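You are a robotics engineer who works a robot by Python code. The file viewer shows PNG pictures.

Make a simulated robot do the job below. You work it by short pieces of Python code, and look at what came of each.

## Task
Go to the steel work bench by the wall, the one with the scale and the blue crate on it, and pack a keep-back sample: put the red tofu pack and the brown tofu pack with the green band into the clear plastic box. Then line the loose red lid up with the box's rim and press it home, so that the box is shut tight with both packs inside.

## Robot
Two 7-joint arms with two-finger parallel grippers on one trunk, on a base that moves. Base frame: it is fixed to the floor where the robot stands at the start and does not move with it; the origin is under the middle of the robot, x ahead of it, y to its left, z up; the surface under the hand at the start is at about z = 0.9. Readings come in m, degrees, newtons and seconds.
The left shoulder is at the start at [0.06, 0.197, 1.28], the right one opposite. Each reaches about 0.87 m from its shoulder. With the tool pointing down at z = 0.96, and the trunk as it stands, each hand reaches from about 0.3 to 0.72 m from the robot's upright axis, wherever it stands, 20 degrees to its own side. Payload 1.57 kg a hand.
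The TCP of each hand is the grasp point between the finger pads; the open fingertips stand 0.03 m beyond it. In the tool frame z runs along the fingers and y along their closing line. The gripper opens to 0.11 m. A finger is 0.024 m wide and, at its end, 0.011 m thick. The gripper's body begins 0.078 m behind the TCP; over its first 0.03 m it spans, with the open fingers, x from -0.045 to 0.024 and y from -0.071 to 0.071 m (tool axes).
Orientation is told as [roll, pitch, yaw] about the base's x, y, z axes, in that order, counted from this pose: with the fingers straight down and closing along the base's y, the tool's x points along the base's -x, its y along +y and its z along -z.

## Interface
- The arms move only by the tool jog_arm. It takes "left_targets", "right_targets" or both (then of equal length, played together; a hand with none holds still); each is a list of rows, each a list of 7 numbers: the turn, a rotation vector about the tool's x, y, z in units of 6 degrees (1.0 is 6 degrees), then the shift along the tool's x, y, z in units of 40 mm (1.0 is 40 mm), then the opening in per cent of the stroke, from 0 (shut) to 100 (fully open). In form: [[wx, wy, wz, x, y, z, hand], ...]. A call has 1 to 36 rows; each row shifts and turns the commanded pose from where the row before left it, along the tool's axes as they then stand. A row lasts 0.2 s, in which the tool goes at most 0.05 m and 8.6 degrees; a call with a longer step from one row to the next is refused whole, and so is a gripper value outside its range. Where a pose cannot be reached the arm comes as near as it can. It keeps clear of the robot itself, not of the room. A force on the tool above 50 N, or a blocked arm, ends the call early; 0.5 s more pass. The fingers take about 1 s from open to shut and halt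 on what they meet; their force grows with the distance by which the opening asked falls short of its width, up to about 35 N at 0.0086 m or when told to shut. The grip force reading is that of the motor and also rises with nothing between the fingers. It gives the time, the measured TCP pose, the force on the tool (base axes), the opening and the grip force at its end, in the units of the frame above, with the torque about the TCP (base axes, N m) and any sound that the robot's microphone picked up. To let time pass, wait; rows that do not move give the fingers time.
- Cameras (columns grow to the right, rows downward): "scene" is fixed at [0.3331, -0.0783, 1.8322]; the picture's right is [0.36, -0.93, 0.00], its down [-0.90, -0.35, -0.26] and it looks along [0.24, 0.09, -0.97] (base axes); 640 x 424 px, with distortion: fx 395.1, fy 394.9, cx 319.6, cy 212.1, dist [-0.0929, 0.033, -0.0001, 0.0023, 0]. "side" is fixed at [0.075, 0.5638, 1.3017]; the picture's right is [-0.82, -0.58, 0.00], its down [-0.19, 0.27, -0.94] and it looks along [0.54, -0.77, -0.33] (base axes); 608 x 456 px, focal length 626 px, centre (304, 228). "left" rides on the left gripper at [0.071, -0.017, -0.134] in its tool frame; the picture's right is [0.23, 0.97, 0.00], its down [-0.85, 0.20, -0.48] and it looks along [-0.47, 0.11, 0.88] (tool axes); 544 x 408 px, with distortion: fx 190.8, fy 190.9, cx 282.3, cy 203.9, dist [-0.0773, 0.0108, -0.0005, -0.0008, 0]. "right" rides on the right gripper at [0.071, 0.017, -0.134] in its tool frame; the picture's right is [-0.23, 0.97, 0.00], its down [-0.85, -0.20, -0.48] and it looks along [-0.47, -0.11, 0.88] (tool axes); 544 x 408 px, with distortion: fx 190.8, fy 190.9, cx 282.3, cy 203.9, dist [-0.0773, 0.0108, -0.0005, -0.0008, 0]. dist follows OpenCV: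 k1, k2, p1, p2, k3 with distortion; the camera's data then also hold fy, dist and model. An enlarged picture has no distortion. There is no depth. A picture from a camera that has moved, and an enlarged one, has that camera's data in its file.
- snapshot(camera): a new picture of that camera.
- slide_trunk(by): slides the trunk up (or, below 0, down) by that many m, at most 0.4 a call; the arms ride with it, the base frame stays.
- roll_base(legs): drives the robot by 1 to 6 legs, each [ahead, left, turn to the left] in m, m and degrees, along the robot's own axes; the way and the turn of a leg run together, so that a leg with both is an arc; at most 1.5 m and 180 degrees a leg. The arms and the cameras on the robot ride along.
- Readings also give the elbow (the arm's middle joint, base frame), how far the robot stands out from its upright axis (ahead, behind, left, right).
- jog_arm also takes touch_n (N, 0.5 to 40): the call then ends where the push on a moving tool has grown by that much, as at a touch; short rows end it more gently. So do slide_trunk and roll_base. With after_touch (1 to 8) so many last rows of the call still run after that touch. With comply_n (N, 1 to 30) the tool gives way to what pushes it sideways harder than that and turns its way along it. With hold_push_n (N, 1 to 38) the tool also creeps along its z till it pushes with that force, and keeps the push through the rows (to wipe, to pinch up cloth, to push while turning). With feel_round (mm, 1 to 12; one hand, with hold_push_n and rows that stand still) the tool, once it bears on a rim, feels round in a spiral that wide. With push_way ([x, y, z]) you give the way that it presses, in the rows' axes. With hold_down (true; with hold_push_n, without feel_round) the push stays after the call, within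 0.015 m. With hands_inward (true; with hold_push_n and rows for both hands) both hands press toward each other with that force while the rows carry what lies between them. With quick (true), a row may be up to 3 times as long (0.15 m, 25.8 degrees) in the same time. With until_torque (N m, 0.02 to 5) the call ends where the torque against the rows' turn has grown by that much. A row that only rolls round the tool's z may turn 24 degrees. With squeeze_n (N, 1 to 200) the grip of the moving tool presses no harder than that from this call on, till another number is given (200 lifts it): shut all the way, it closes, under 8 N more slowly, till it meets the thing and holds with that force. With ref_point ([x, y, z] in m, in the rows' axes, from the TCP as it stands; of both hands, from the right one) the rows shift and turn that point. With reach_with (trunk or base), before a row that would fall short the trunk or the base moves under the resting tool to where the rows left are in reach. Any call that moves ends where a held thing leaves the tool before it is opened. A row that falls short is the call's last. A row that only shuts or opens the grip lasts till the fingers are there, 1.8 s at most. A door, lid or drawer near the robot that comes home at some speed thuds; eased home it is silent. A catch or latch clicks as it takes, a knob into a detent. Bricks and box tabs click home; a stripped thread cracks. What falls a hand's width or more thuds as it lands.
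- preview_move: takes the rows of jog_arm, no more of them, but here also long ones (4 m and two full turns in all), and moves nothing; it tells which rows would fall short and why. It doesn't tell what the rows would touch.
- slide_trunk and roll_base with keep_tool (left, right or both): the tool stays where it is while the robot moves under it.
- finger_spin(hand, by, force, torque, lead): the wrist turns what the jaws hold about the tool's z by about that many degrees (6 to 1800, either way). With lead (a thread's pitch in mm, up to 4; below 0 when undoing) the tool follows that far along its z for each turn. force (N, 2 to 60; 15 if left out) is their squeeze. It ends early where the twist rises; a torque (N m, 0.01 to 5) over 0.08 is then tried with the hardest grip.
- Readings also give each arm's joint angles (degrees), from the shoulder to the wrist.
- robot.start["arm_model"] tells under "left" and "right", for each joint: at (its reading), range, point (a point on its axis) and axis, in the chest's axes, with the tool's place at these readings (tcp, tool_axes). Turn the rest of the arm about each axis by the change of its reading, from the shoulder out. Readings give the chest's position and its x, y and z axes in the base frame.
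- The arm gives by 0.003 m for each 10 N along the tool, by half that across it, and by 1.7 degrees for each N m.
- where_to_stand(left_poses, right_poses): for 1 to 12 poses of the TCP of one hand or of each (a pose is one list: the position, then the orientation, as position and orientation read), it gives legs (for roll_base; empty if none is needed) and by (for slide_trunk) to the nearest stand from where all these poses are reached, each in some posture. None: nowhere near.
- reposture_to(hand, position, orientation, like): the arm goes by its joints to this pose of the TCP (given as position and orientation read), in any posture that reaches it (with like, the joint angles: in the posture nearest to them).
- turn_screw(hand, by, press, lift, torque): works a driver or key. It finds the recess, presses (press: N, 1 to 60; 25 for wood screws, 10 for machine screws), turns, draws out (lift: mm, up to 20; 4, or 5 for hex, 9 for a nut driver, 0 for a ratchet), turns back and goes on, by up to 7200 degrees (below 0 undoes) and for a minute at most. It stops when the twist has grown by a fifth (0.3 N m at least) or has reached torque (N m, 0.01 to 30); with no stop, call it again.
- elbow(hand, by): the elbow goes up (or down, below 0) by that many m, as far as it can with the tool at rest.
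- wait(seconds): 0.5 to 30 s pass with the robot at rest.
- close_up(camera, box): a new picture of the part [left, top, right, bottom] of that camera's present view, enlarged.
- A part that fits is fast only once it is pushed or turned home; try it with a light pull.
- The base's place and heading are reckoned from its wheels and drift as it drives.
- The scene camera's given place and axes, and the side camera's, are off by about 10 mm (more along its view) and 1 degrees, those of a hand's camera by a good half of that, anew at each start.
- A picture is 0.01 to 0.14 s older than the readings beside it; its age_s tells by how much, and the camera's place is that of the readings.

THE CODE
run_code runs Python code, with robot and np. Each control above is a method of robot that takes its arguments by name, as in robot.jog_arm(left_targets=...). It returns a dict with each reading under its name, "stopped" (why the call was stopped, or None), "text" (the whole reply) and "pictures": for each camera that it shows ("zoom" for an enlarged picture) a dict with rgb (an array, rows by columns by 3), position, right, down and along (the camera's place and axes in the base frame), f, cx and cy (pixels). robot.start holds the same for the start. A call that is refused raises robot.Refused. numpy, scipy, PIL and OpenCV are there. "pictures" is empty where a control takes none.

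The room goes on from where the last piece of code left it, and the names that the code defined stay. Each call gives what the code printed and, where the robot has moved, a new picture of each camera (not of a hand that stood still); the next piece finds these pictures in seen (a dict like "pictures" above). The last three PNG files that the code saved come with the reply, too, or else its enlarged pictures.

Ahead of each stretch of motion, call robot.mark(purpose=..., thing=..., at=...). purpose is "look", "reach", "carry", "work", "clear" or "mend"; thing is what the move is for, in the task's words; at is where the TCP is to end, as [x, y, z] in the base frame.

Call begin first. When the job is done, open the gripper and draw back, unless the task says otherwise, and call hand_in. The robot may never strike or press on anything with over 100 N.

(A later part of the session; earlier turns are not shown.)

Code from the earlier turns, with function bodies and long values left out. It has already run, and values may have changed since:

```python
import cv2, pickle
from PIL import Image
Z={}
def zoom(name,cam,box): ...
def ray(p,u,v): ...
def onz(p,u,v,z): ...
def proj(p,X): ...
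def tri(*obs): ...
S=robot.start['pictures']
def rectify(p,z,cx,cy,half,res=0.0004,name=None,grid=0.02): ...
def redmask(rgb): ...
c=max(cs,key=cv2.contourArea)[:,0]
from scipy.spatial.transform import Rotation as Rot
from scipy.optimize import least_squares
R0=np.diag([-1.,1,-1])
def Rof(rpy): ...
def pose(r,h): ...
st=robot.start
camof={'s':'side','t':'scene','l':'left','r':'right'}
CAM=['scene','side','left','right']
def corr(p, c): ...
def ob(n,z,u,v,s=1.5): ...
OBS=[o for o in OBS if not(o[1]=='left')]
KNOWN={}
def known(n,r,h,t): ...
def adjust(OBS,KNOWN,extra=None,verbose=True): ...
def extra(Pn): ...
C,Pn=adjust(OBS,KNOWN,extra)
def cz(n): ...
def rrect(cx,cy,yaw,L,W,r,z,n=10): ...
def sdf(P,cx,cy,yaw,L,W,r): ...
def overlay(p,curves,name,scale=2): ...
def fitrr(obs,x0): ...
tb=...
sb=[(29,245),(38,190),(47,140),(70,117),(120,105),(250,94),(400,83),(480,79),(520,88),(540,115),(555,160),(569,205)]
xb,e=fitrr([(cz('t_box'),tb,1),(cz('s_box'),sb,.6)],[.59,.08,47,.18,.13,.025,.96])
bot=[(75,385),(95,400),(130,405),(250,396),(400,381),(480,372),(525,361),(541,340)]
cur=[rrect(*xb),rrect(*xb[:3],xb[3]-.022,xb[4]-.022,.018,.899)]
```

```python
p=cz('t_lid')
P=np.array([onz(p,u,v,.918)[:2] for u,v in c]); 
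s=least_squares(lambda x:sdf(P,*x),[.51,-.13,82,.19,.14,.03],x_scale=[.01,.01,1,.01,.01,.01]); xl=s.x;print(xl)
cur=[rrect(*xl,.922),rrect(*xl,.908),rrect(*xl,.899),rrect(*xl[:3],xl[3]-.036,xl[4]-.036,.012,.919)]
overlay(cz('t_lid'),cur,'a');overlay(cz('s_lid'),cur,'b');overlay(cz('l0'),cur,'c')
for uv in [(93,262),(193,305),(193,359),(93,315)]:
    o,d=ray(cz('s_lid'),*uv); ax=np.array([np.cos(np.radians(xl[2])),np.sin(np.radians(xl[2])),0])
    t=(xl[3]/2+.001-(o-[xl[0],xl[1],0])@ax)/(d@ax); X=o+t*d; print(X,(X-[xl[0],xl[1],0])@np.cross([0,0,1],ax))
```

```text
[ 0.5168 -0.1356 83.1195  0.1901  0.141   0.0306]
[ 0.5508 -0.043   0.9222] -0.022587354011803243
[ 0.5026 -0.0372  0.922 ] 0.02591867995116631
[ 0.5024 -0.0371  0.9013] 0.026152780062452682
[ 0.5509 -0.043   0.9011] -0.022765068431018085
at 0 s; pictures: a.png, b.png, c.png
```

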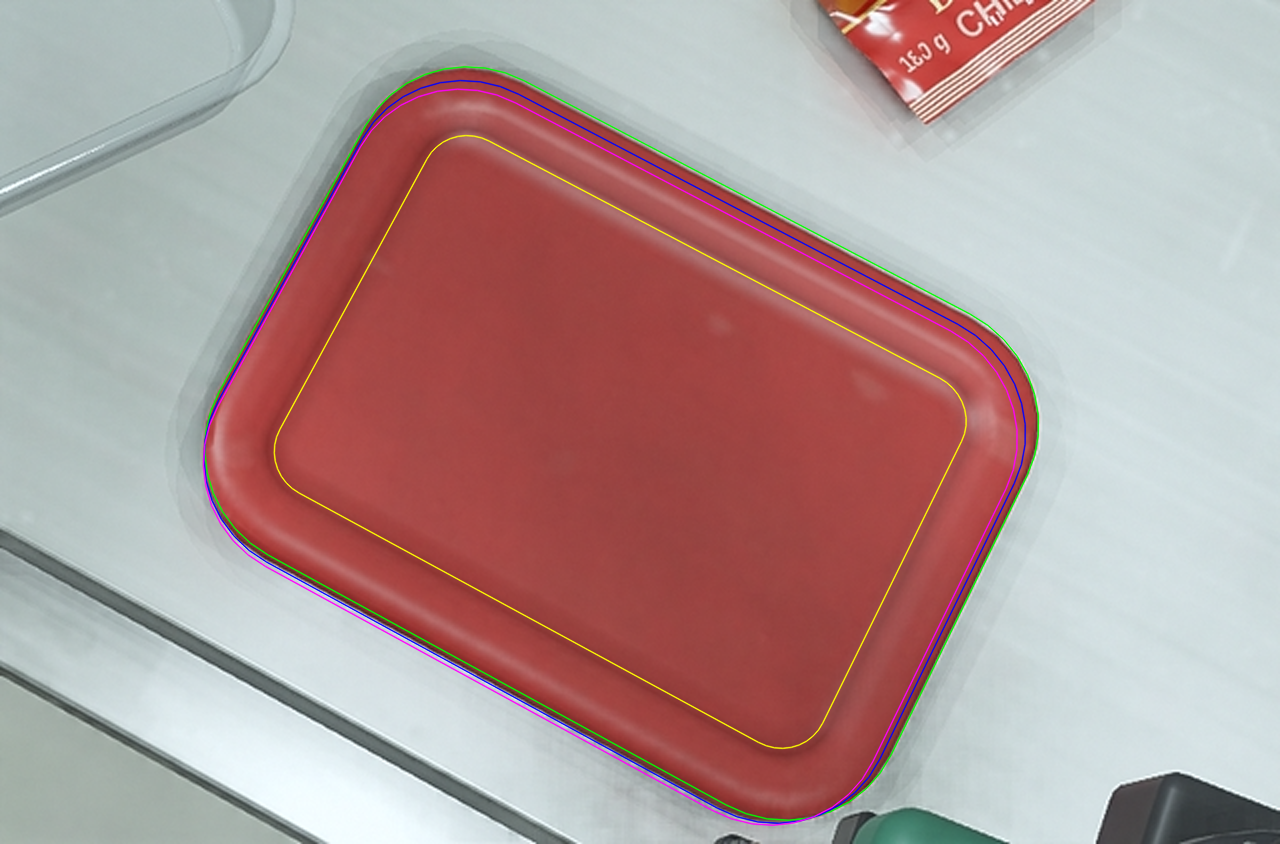

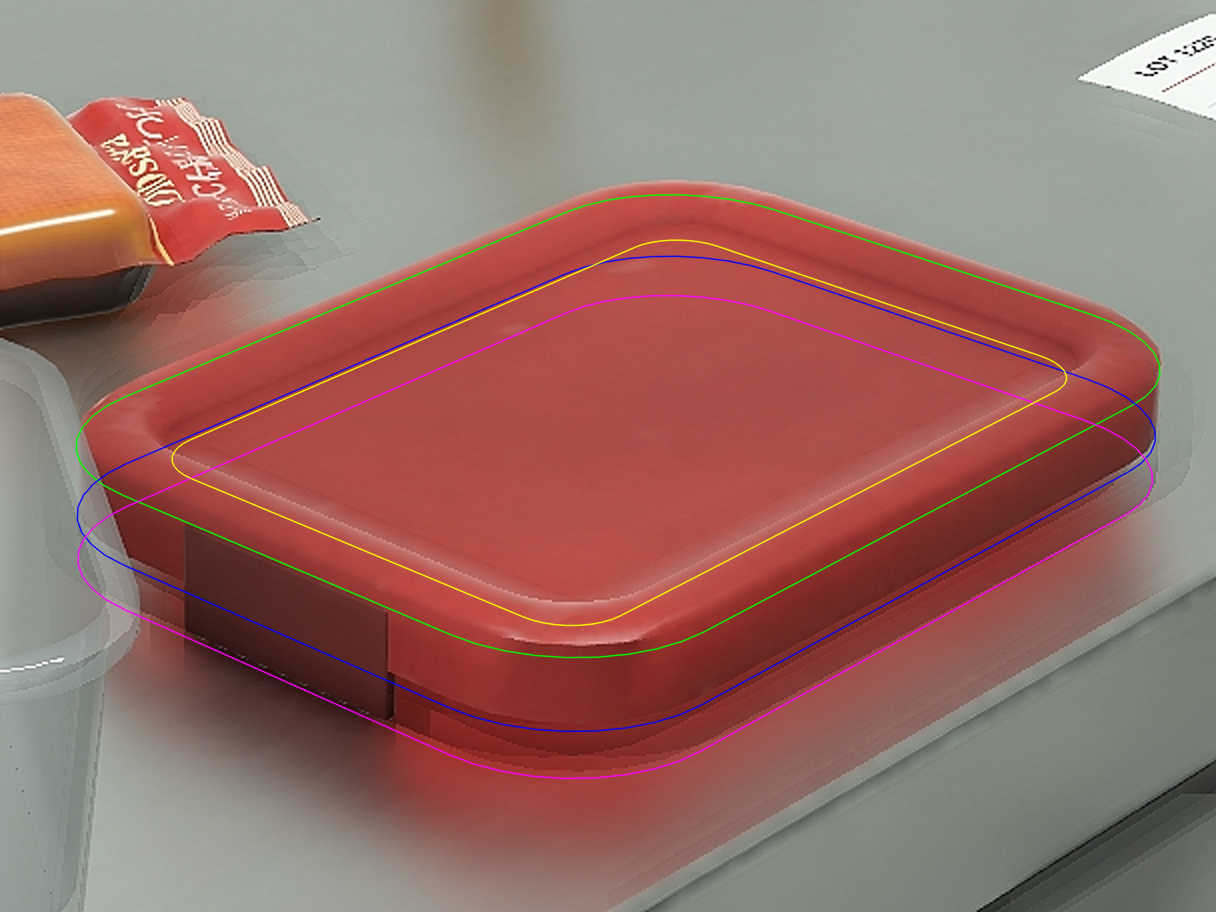

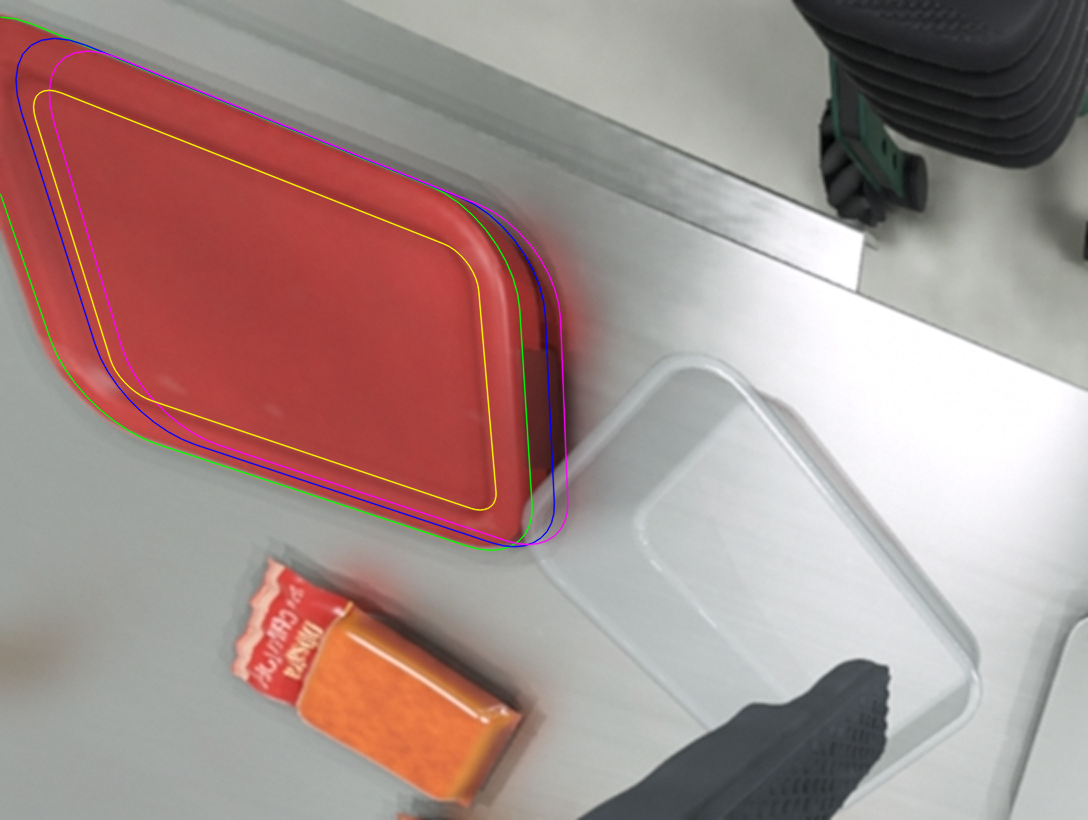

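```python
zoom('s_red','side',[198,222,300,284])
zoom('s_grn','side',[120,210,222,272])
zoom('s_lidc','side',[258,270,360,335])
```

```text
s_red {'f': 3734.0, 'cx': 631.8, 'cy': 79.0} (456, 608, 3)
s_grn {'f': 3734.0, 'cx': 1096.8, 'cy': 150.5} (456, 608, 3)
s_lidc {'f': 3734.0, 'cx': 274.2, 'cy': -216.1} (456, 608, 3)
at 0 s; pictures: s_red.png, s_grn.png, s_lidc.png
```

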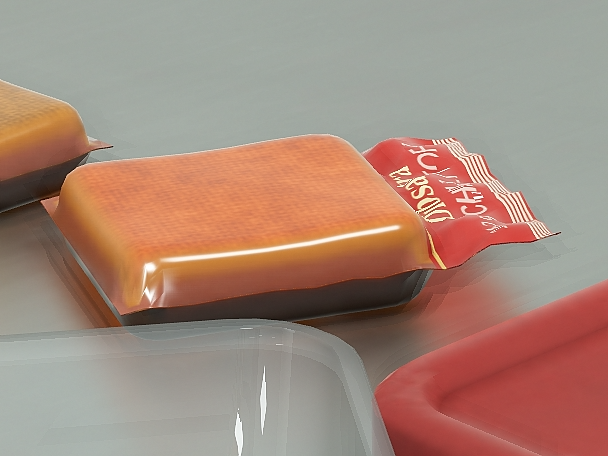

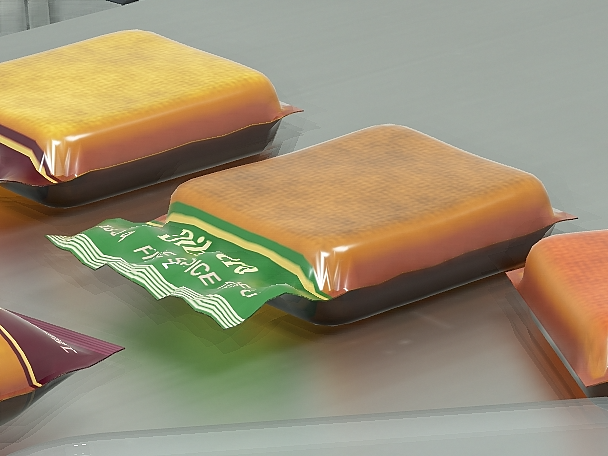

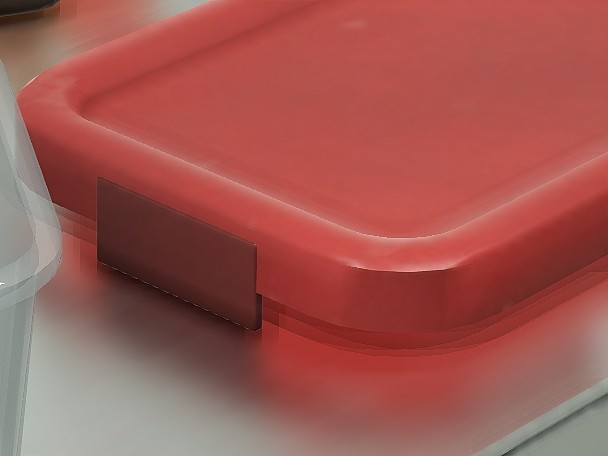

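```python
tp=cz('t_packs')
def pk(c):
    P=np.array([onz(tp,u,v,.913) for u,v in c]);print(P,np.linalg.norm(P[0]-P[1]),np.linalg.norm(P[2]-P[3]),np.linalg.norm(P[0]-P[2]));return P
# rear corners, then flap corners
Pr=pk([(169,279),(265,207),(285,416),(383,344)])
Pg=pk([(335,211),(387,113),(175,131),(231,32)])
PK={}
for n,P in(('red',Pr),('grn',Pg)):
    rear=P[:2].mean(0);fl=P[2:].mean(0);a=(fl-rear)/np.linalg.norm(fl-rear)
    PK[n]=dict(rear=rear,a=a,yaw=np.degrees(np.arctan2(a[1],a[0])),c=rear+a*.046)
    print(n,PK[n])
def pc(n,zt=.926):
    k=PK[n];return [rrect(*k['c'][:2],k['yaw'],.086,.079,.006,.913),rrect(*k['c'][:2],k['yaw'],.076,.069,.006,zt),rrect(*k['c'][:2],k['yaw'],.076,.069,.006,.899)]
overlay(cz('s_red'),pc('red'),'a');overlay(cz('s_grn'),pc('grn'),'b');overlay(tp,pc('red')+pc('grn'),'c')
```

```text
[[ 0.6861 -0.0806  0.913 ]
 [ 0.7583 -0.1231  0.913 ]
 [ 0.626  -0.182   0.913 ]
 [ 0.6961 -0.2261  0.913 ]] 0.08378324108717547 0.0827853634385204 0.11786250757948255
[[ 0.7731 -0.1677  0.913 ]
 [ 0.8549 -0.1783  0.913 ]
 [ 0.7879 -0.0482  0.913 ]
 [ 0.8729 -0.0589  0.913 ]] 0.08240797488718139 0.08565964496277324 0.12041796488619838
red {'rear': array([ 0.7222, -0.1019,  0.913 ]), 'a': array([-0.5135, -0.8581,  0.    ]), 'yaw': np.float64(-120.89565548234538), 'c': array([ 0.6986, -0.1413,  0.913 ])}
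grn {'rear': array([ 0.814, -0.173,  0.913]), 'a': array([0.136 , 0.9907, 0.    ]), 'yaw': np.float64(82.18449991245943), 'c': array([ 0.8203, -0.1274,  0.913 ])}
at 0 s; pictures: a.png, b.png, c.png
```

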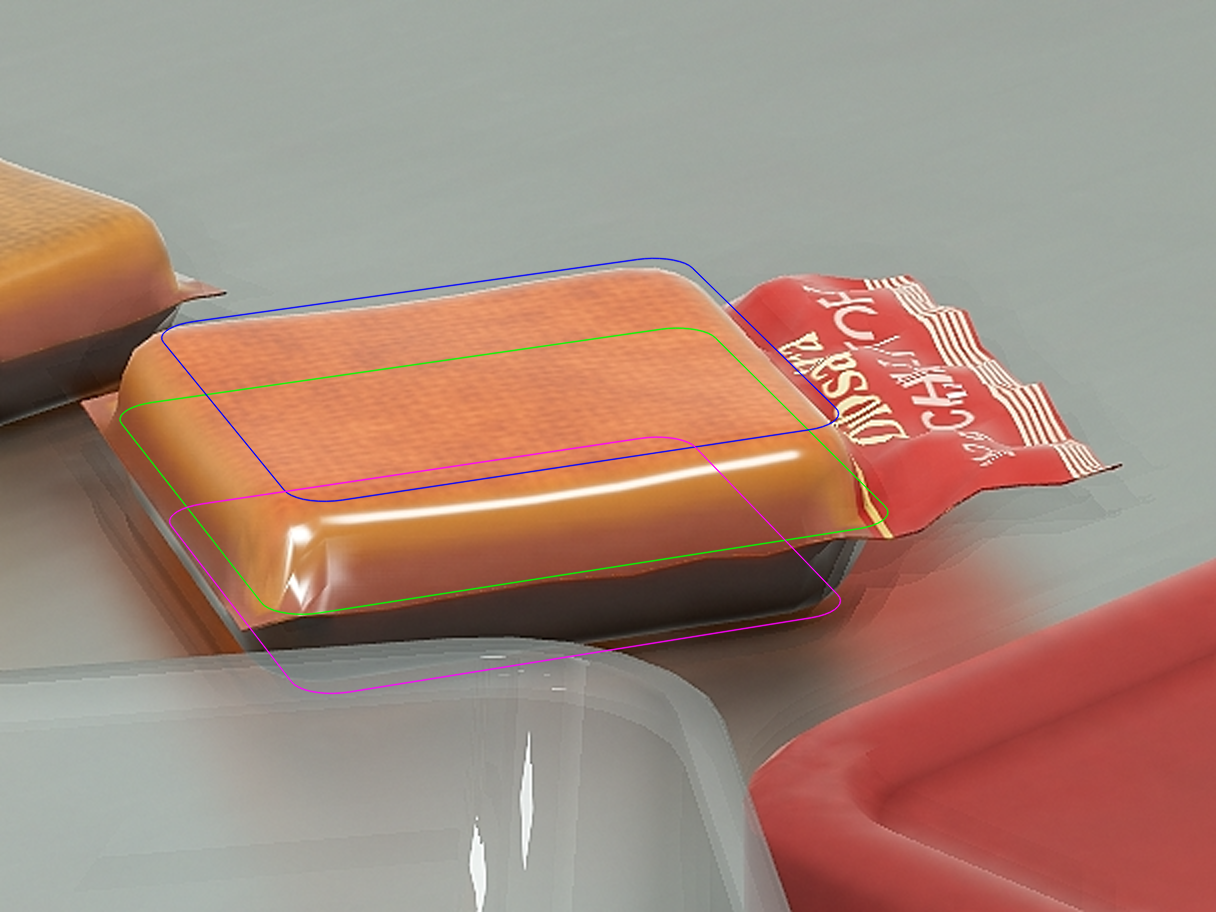

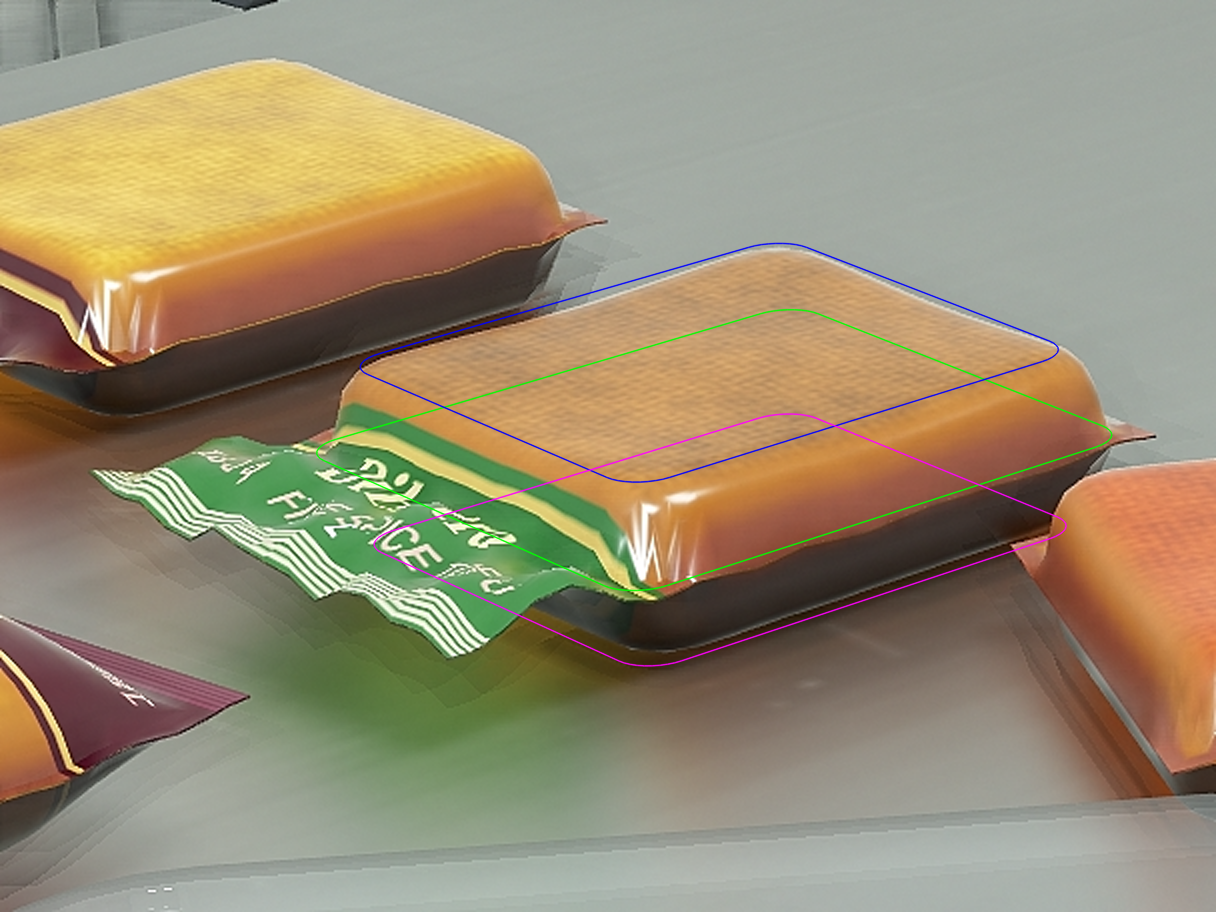

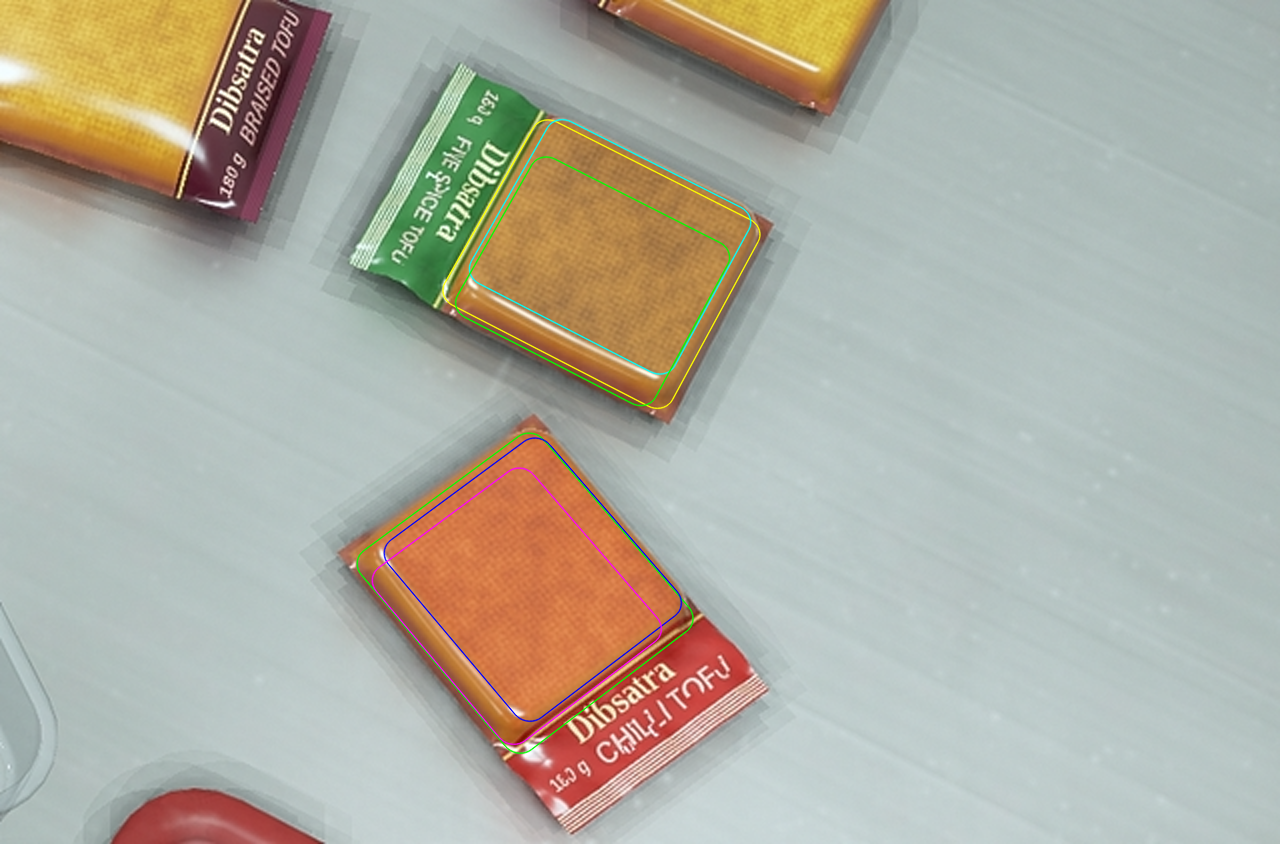

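```python
zoom('s_fin','side',[70,85,210,210])
p=cz('s_fin');P,R=pose(st,'left')
cur=[]
for t in (0,.011,.016,.02):
    cur.append(np.array([P+R@[.012,-.055-t,z] for z in (.03,-.07)]))
for z in (.03,0,-.03):
    cur.append(np.array([P+R@[x,y,z] for x,y in ((-.012,-.055),(.012,-.055),(.012,-.075),(.012,-.055))]))
overlay(p,cur,'a')
zoom('s_fin2','side',[0,95,120,245])
p=cz('s_fin2');cur=[]
for t in (0,.011,.016,.02):
    cur.append(np.array([P+R@[-.012,.055+t,z] for z in (.03,-.07)]))
overlay(p,cur,'b')
```

```text
s_fin {'f': 2285.2, 'cx': 902.3, 'cy': 521.7} (456, 608, 3)
s_fin2 {'f': 1904.3, 'cx': 924.2, 'cy': 404.3} (456, 608, 3)
at 0 s; pictures: a.png, s_fin2.png, b.png
```

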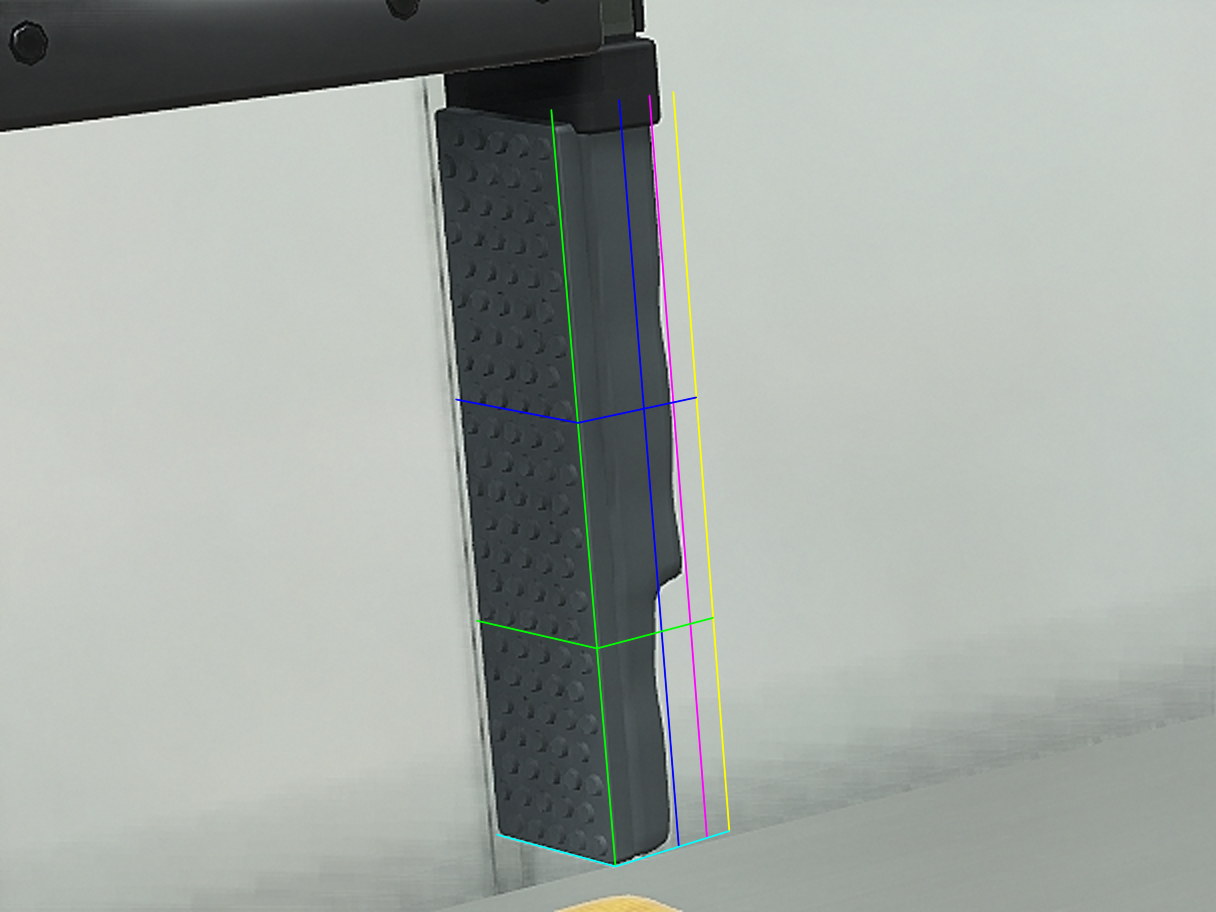

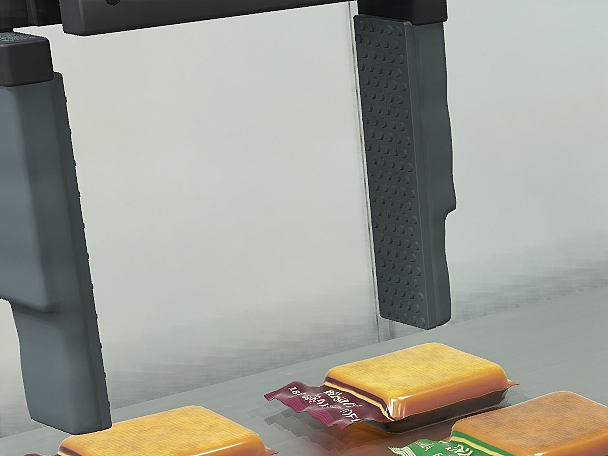

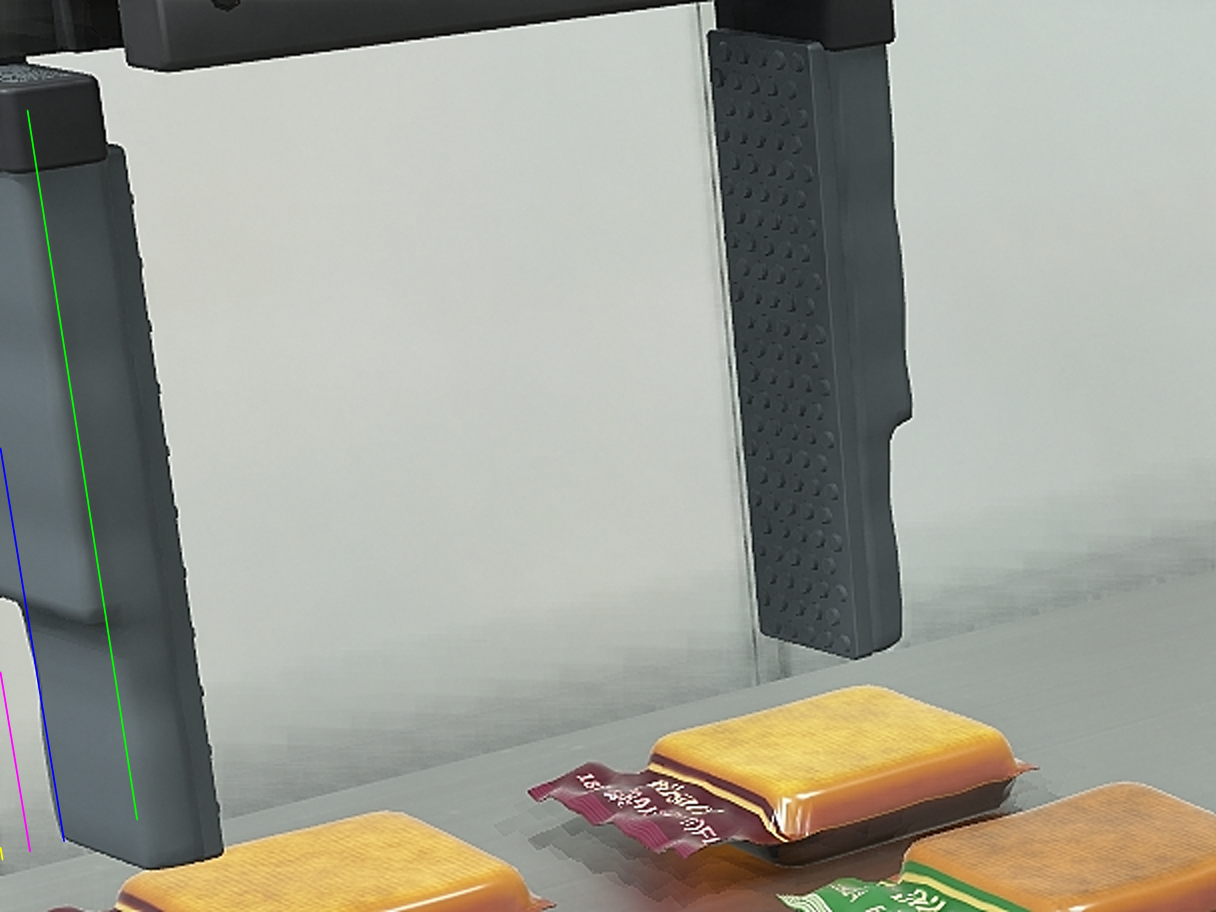

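```python
zoom('t_base','scene',[190,270,390,420])
zoom('r_base','right',[220,0,440,165])
zoom('s_under','side',[230,290,608,456])
sc=corr(S['scene'],C['scene']);sd=corr(S['side'],C['side']);rc=corr(S['right'],C['right']);lc=corr(S['left'],C['left'])
print('edge',[onz(sc,*uv,.9) for uv in[(102,150),(275,250),(560,412)]])
print('wheelR',tri((sc,337,349),(rc,279,85),(lc,212,28)))
print('wheelL',tri((sc,248,312),(lc,289,48)))
print('handle',tri((sc,270,261),(lc,212,45),(sd,300,424)))
def W(l,r):
    q=robot.where_to_stand(**({'left_poses':l} if l else {}),**({'right_poses':r} if r else {}));print(q['text'])
W(None,[[.699,-.141,.937,0,0,59],[.82,-.127,.937,0,0,82],[.586,.079,.94,0,0,47]])
W([[.699,-.141,.937,0,0,59],[.82,-.127,.937,0,0,82],[.586,.079,.94,0,0,47]],None)
```

```text
t_base {'f': 1061.0, 'cx': 404.0, 'cy': -156.2} (422, 640, 3)
r_base {'f': 405.1, 'cx': 153.1, 'cy': 492.7} (410, 544, 3)
s_under {'f': 1007.6, 'cx': 119.0, 'cy': 89.3} (456, 608, 3)
edge [array([0.5107, 0.5859, 0.9   ]), array([0.4418, 0.0672, 0.9   ]), array([ 0.3385, -0.6583,  0.9   ])]
wheelR (array([ 0.2309, -0.2063,  0.0543]), [0.0126, 0.0012, 0.0137])
wheelL (array([0.2399, 0.1985, 0.1147]), [0.0068, 0.0068])
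handle (array([0.4182, 0.0779, 0.8441]), [0.0012, 0.0014, 0.0016])
legs: [[0.15, 0.075, 0.0], [0.0, 0.0, 60.0]]
by: 0.0
legs: [[0.15, 0.0, 0.0], [0.0, 0.0, -90.0]]
by: 0.0
at 0 s; pictures: scene, side, t_base.png, r_base.png, s_under.png
```

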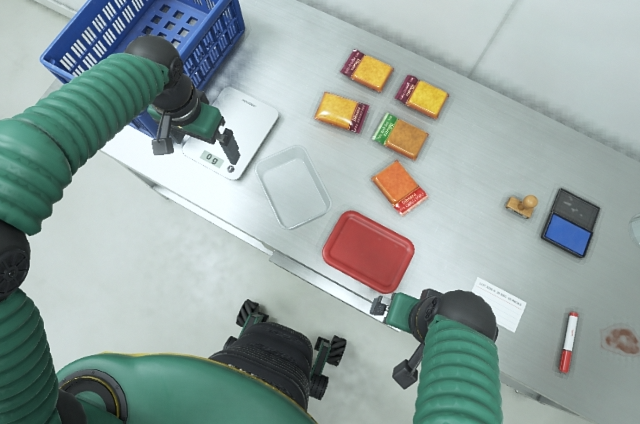

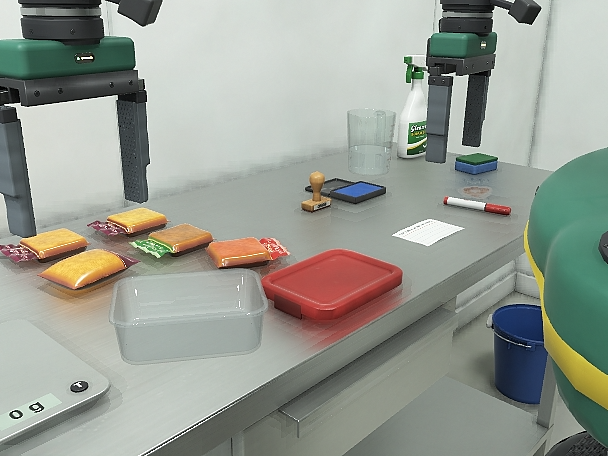

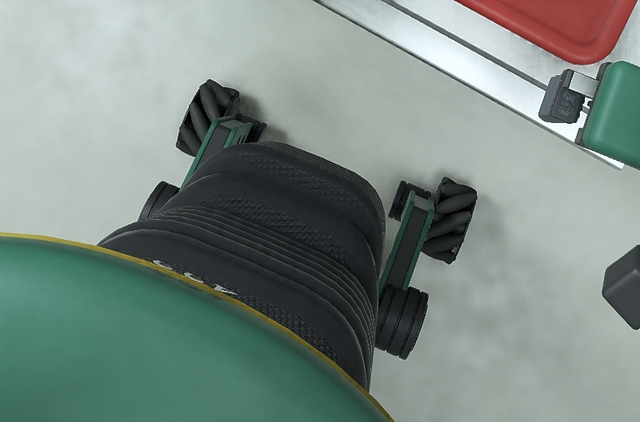

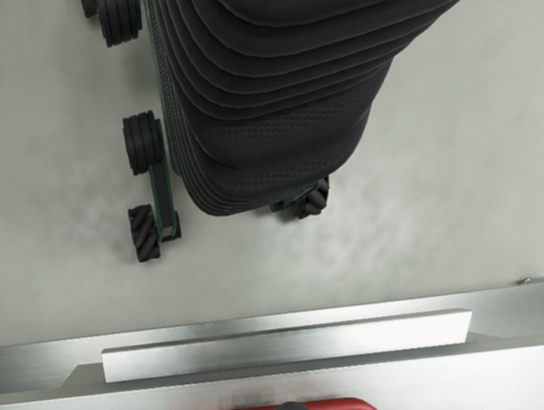

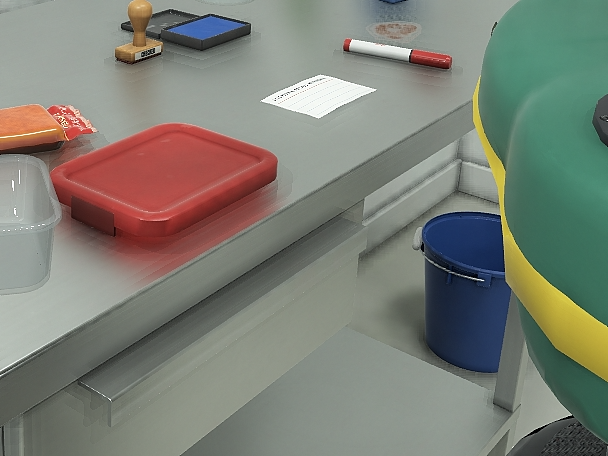

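```python
def plane(p,a,b):
    o,d1=ray(p,*a);_,d2=ray(p,*b);n=np.cross(d1,d2);return o,n/np.linalg.norm(n)
o,n=plane(cz('r_base'),(0,346),(544,283))
for uv in[(483,448),(512,414)]:
    o2,d=ray(cz('s_under'),*uv);t=((o-o2)@n)/(d@n);print('shelf',o2+t*d)
for z in(.1,.2,.3):print(z,onz(cz('r_base'),0,346,z),onz(cz('r_base'),544,283,z))
print('wheel front',tri((cz('t_base'),462,183),(cz('r_base'),148,260)))
print('bellows front',tri((cz('t_base'),378,185),(cz('r_base'),215,214)))
print('handle',tri((cz('t_base'),622,169),(cz('r_base'),103,350),(cz('s_under'),366,229)))
zoom('t_leg','scene',[480,360,580,424]);zoom('r_leg','right',[60,110,260,200])
zoom('l_base','left',[120,0,340,120])
```

```text
shelf [ 0.3595 -0.8634  0.2102]
shelf [ 0.3453 -0.9765  0.2118]
0.1 [ 0.3976 -0.6595  0.1   ] [0.5742 0.7611 0.1   ]
0.2 [ 0.3908 -0.6211  0.2   ] [0.5522 0.678  0.2   ]
0.3 [ 0.384  -0.5827  0.3   ] [0.5303 0.5948 0.3   ]
wheel front (array([ 0.2906, -0.2168, -0.0261]), [0.0017, 0.0017])
bellows front (array([ 0.2607, -0.0864,  0.429 ]), [0.0019, 0.0019])
handle (array([ 0.376 , -0.2759,  0.8465]), [0.0017, 0.0025, 0.0014])
t_leg {'f': 2315.0, 'cx': -961.9, 'cy': -887.5} (422, 640, 3)
r_leg {'f': 457.6, 'cx': 597.4, 'cy': 335.5} (410, 544, 3)
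l_base {'f': 418.6, 'cx': 404.1, 'cy': 538.2} (410, 544, 3)
at 0 s; pictures: t_leg.png, r_leg.png, l_base.png
```

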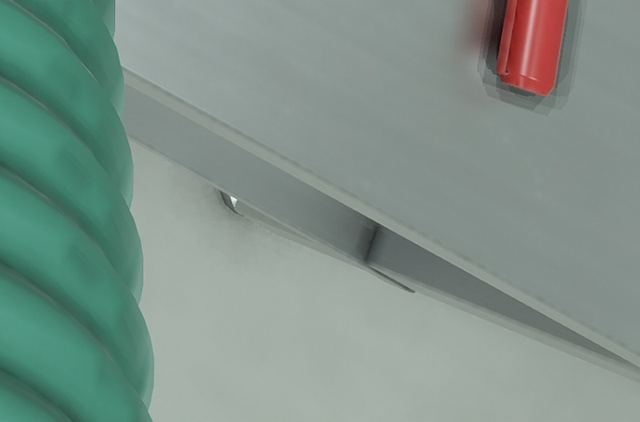

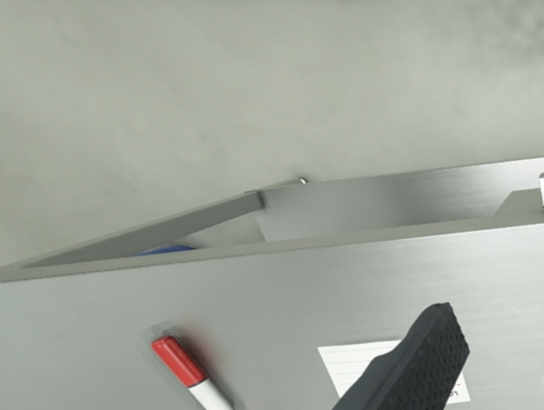

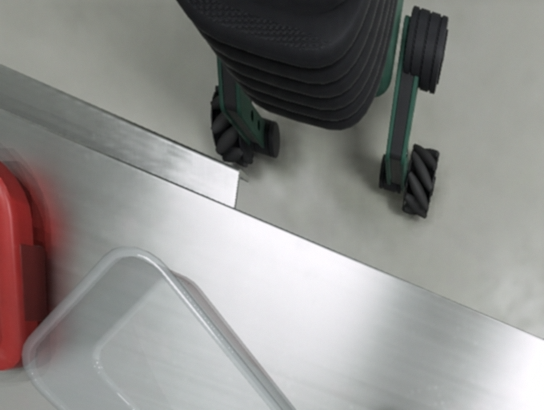

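```python
zoom('t_crate','scene',[20,0,300,185]);zoom('l_crate','left',[310,165,544,340])
print('crate corner',tri((sc,41,60),(lc,540,272)))
AM=robot.start['arm_model']
def fk(h,q):
    m=AM[h];T=np.eye(4);pts=[]
    for i in range(7):
        a=np.array(m['axis'][i]);a=a/np.linalg.norm(a);p=np.array(m['point'][i])
        pts.append((T@np.r_[p,1])[:3])
        Rr=Rot.from_rotvec(a*np.radians(q[i]-m['at'][i])).as_matrix();Ti=np.eye(4);Ti[:3,:3]=Rr;Ti[:3,3]=p-Rr@p;T=T@Ti
    return (T@np.r_[m['tcp'],1])[:3],T[:3,:3]@np.array(m['tool_axes']).T,np.array(pts)
def ik(h,P,R,base,q0=None):
    bx,by,bh,cz_=base;Rb=Rot.from_euler('z',bh,degrees=True).as_matrix();o=np.array([bx,by,cz_])+Rb@[.002,0,0]
    Pc=Rb.T@(np.array(P)-o);Rc=Rb.T@R;m=AM[h];lo,hi=np.array(m['range']).T
    q0=np.array(m['at'] if q0 is None else q0,float)
    def f(q):
        p,r,_=fk(h,q);return np.r_[(p-Pc)*1000,Rot.from_matrix(r@Rc.T).as_rotvec()*300,(q-q0)*.005]
    s=least_squares(f,np.clip(q0,lo+1,hi-1),bounds=(lo,hi));return s.x,np.linalg.norm(s.fun[:6]),fk(h,s.x)[2]@Rb.T+o
for base in[(.14,0,0,1.279),(.15,.03,0,1.279),(.16,.03,0,1.279),(.15,.03,0,1.22),(.13,.03,10,1.279),(.12,0,15,1.279)]:
    q,e,_=ik('right',[.82,-.127,.937],Rof([0,0,82]),base);print(base,q.round(),round(e,1))
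```

```text
t_crate {'f': 837.4, 'cx': 680.6, 'cy': 479.8} (422, 640, 3)
l_crate {'f': 374.6, 'cx': -54.8, 'cy': 92.6} (410, 544, 3)
crate corner (array([0.6193, 0.7146, 1.073 ]), [0.0001, 0.0001])
(0.14, 0, 0, 1.279) [ -6.  93.   4.  13.  -4.  74. -75.] 6.7
(0.15, 0.03, 0, 1.279) [ -3.  87.   6.  26.  -6.  68. -77.] 0.0
(0.16, 0.03, 0, 1.279) [ -1.  81.   8.  37.  -9.  62. -75.] 0.0
(0.15, 0.03, 0, 1.22) [ -2.  77.   7.  34.  -8.  69. -76.] 0.0
(0.13, 0.03, 10, 1.279) [ 10.  80.   7.  40.  -8.  60. -76.] 0.0
(0.12, 0, 15, 1.279) [ 13.  78.   7.  44.  -8.  59. -74.] 0.0
at 0 s; pictures: t_crate.png, l_crate.png
```

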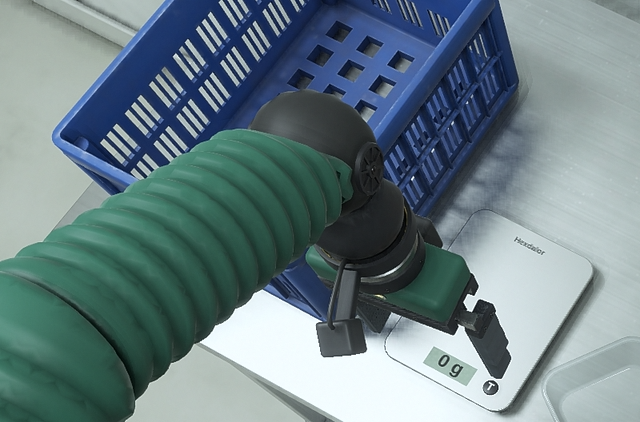

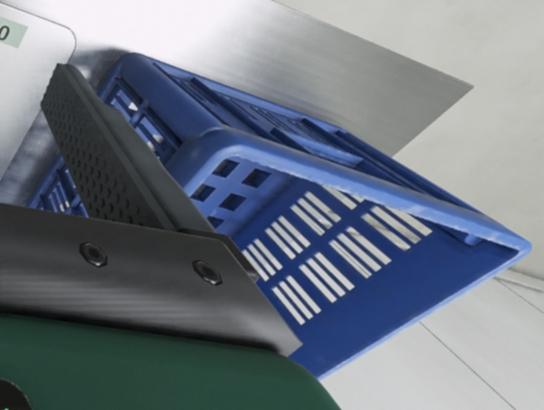

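```python
from scipy.spatial.transform import Slerp
def mkpath(P0,R0_,g0,wps,vmax=.04,wmax=7.5,blend=.03,acc=.012,vend=.004):
    """wps: list of (pos, R, opening m or None). Rounded polyline, eased; returns poses per row."""
    Ps=[np.array(P0,float)]+[np.array(w[0],float) for w in wps]
    Rs=[R0_]+[w[1] for w in wps]; G=[g0]
    for w in wps: G.append(G[-1] if w[2] is None else w[2])
    seg=[max(np.linalg.norm(Ps[i+1]-Ps[i]),np.degrees(Rot.from_matrix(Rs[i].T@Rs[i+1]).magnitude())*vmax/wmax,1e-5) for i in range(len(wps))]
    s=np.r_[0,np.cumsum(seg)];L=s[-1];Ps=np.array(Ps);sl=Slerp(s,Rot.from_matrix(np.array(Rs)))
    def at(t):
        b=min(blend,t,L-t);tt=np.clip(t+np.linspace(-b,b,11),0,L)
        return np.array([np.interp(tt,s,Ps[:,k]).mean() for k in range(3)]),sl(tt).mean().as_matrix(),float(np.interp(t,s,G))
    return at,L
def profile(L,vmax=.04,acc=.012,v0=.008,v1=.004):
    for n in range(1,200):
        i=np.arange(n);v=np.minimum(np.minimum(v0+acc*i,v1+acc*.7*(n-1-i)),vmax)
        if v.sum()>=L: return np.cumsum(v)/v.sum()
def torows(P,R,poses):
    rows=[]
    for p,r,g in poses:
        rows.append(list(np.degrees(Rot.from_matrix(R.T@r).as_rotvec())/6)+list(R.T@(p-P)/.04)+[float(np.clip(g/.11*100,0,100))]);P,R=p,r
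    return [[float(x) for x in row] for row in rows]
GR={'left':.11,'right':.11};last=robot.start
def plan(vmax=.04,blend=.03,v1=.004,**hw):
    A={h:mkpath(*pose(last,h),GR[h],w,vmax=vmax,blend=blend) for h,w in hw.items()}
    fr=profile(max(a[1] for a in A.values()),vmax,v1=v1)
    return {h+'_targets':torows(*pose(last,h),[a[0](min(f,1)*a[1]) for f in fr]) for h,a in A.items()}
def brief(r):
    print('t',r['time_s'],'stopped:',r['stopped'])
    for h in('left','right'):
        if h+'_position' in r: print(' ',h,r[h+'_position'],r[h+'_orientation'],'F',r[h+'_ft_force'],'T',r[h+'_ft_torque'],'w',r[h+'_grip_width'],r[h+'_grasp_force'])
    for l in r['text'].split('\n'):
        if not l.startswith(('left_','right_','time_s','trunk','robot x','stands','chest')): print('  |',l)
def jog(rows,**kw):
    global last
    r=robot.jog_arm(**rows,**kw);last={**last,**r}
    for h in('left','right'):
        if h+'_targets' in rows: GR[h]=rows[h+'_targets'][-1][6]*.0011
    brief(r);return r
robot.mark(purpose='reach',thing='steel work bench, red tofu pack',at=[.538,-.189,1.136])
r=robot.roll_base(legs=[[.15,.04,0]]);last={**last,**r};print(r['text'])
for k,v in r['pictures'].items(): print(k,v['position'])
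```

```text
time_s: 2.0
left_position: [0.6998, 0.2759, 1.1396]
left_orientation: [-0.1, 0.1, 0.1]
left_ft_force: [-0.4, -0.3, 0.3]
left_ft_torque: [-0.01, 0.0, 0.01]
left_grip_width: 0.1099
left_grasp_force: 0.0
left_joint angles: [1.9, 35.1, -3.7, 86.2, 2.5, 58.8, -6.3]
left_elbow: [0.4172, 0.2488, 1.515]
right_position: [0.5361, -0.1886, 1.1366]
right_orientation: [-0.1, 0.2, 0.1]
right_ft_force: [-0.5, 0.2, -0.6]
right_ft_torque: [-0.01, -0.02, -0.02]
right_grip_width: 0.1099
right_grasp_force: 0.1
right_joint angles: [2.4, 9.7, -3.3, 126.6, 0.7, 43.7, -6.1]
right_elbow: [0.2955, -0.1637, 1.5803]
trunk travel left (down, up): [-0.775, 0.215]
robot x, y, heading: [0.1463, 0.0407, -0.1]
stands out: [0.596, 0.331, 0.307, 0.299]
chest position: [0.1511, 0.0398, 1.2786]
chest axes: [[1.0, -0.0002, -0.0019], [0.0002, 1.0, -0.0003], [0.0019, 0.0003, 1.0]]
at 2 s; pictures: scene, right, left, side
```

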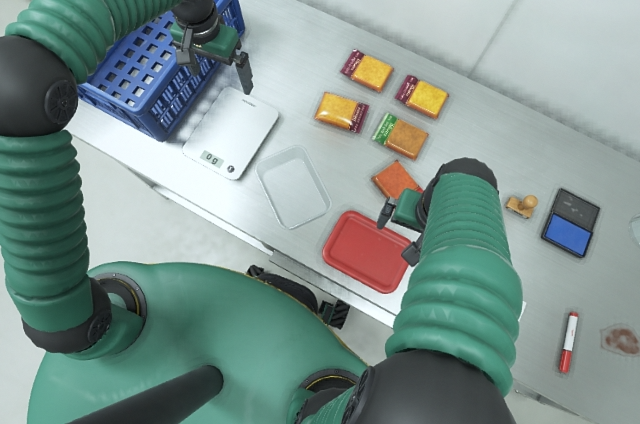

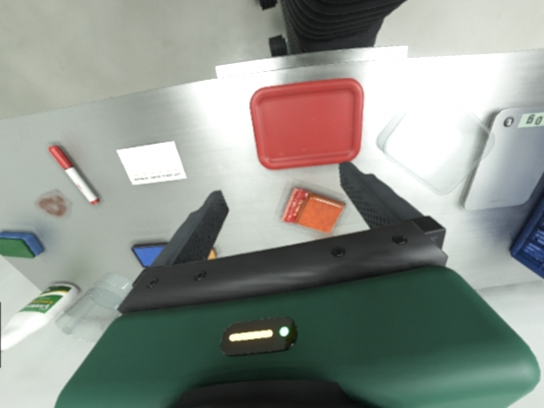

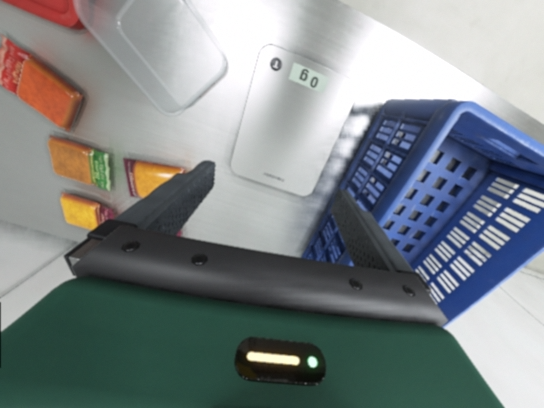

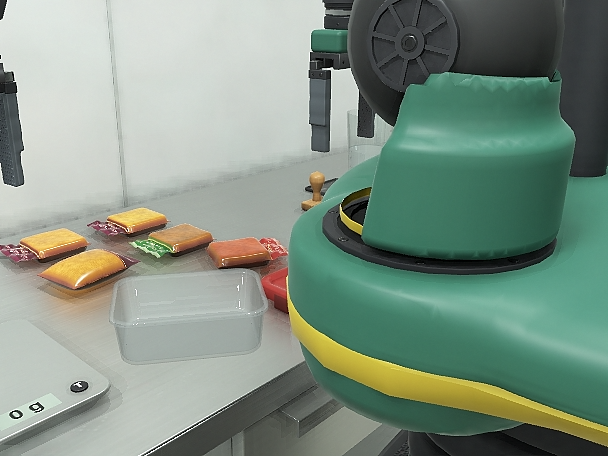

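```python
def tips(r,h,off=np.zeros(3)):
    P,R=pose(r,h);w=r[h+'_grip_width']/2;out=[]
    for s in(1,-1):
        out.append(np.array([P+off+R@[x,s*y,.03] for x,y in((-.012,w),(.012,w),(.012,w+.0105),(-.012,w+.0105))]))
    return out
zoom('s_r2','side',[285,80,395,165]);zoom('s_l2','side',[0,120,102,197]);zoom('t_l2','scene',[190,45,297,116]);zoom('t_r2','scene',[340,180,447,251])
ims=[]
for n,h in(('s_r2','right'),('s_l2','left'),('t_l2','left'),('t_r2','right')):
    overlay(cz(n),tips(last,h),'a',1);ims.append(np.array(Image.open('a.png'))[:422,:608])
Image.fromarray(np.vstack([np.hstack(ims[:2]),np.hstack(ims[2:])])).save('a.png')
zoom('r_2','right',[105,70,375,250]);zoom('l_2','left',[0,0,340,255])
import os;os.utime('a.png')
```

```text
s_r2 {'f': 3360.6, 'cx': 110.9, 'cy': 794.0} (456, 608, 3)
s_l2 {'f': 3709.7, 'cx': 1800.3, 'cy': 639.6} (456, 608, 3)
t_l2 {'f': 2226.4, 'cx': 760.1, 'cy': 967.4} (422, 640, 3)
t_r2 {'f': 2328.8, 'cx': -118.6, 'cy': 190.6} (422, 640, 3)
r_2 {'f': 353.0, 'cx': 362.1, 'cy': 295.7} (410, 544, 3)
l_2 {'f': 267.0, 'cx': 454.7, 'cy': 326.4} (410, 544, 3)
at 2 s; pictures: r_2.png, l_2.png, a.png
```

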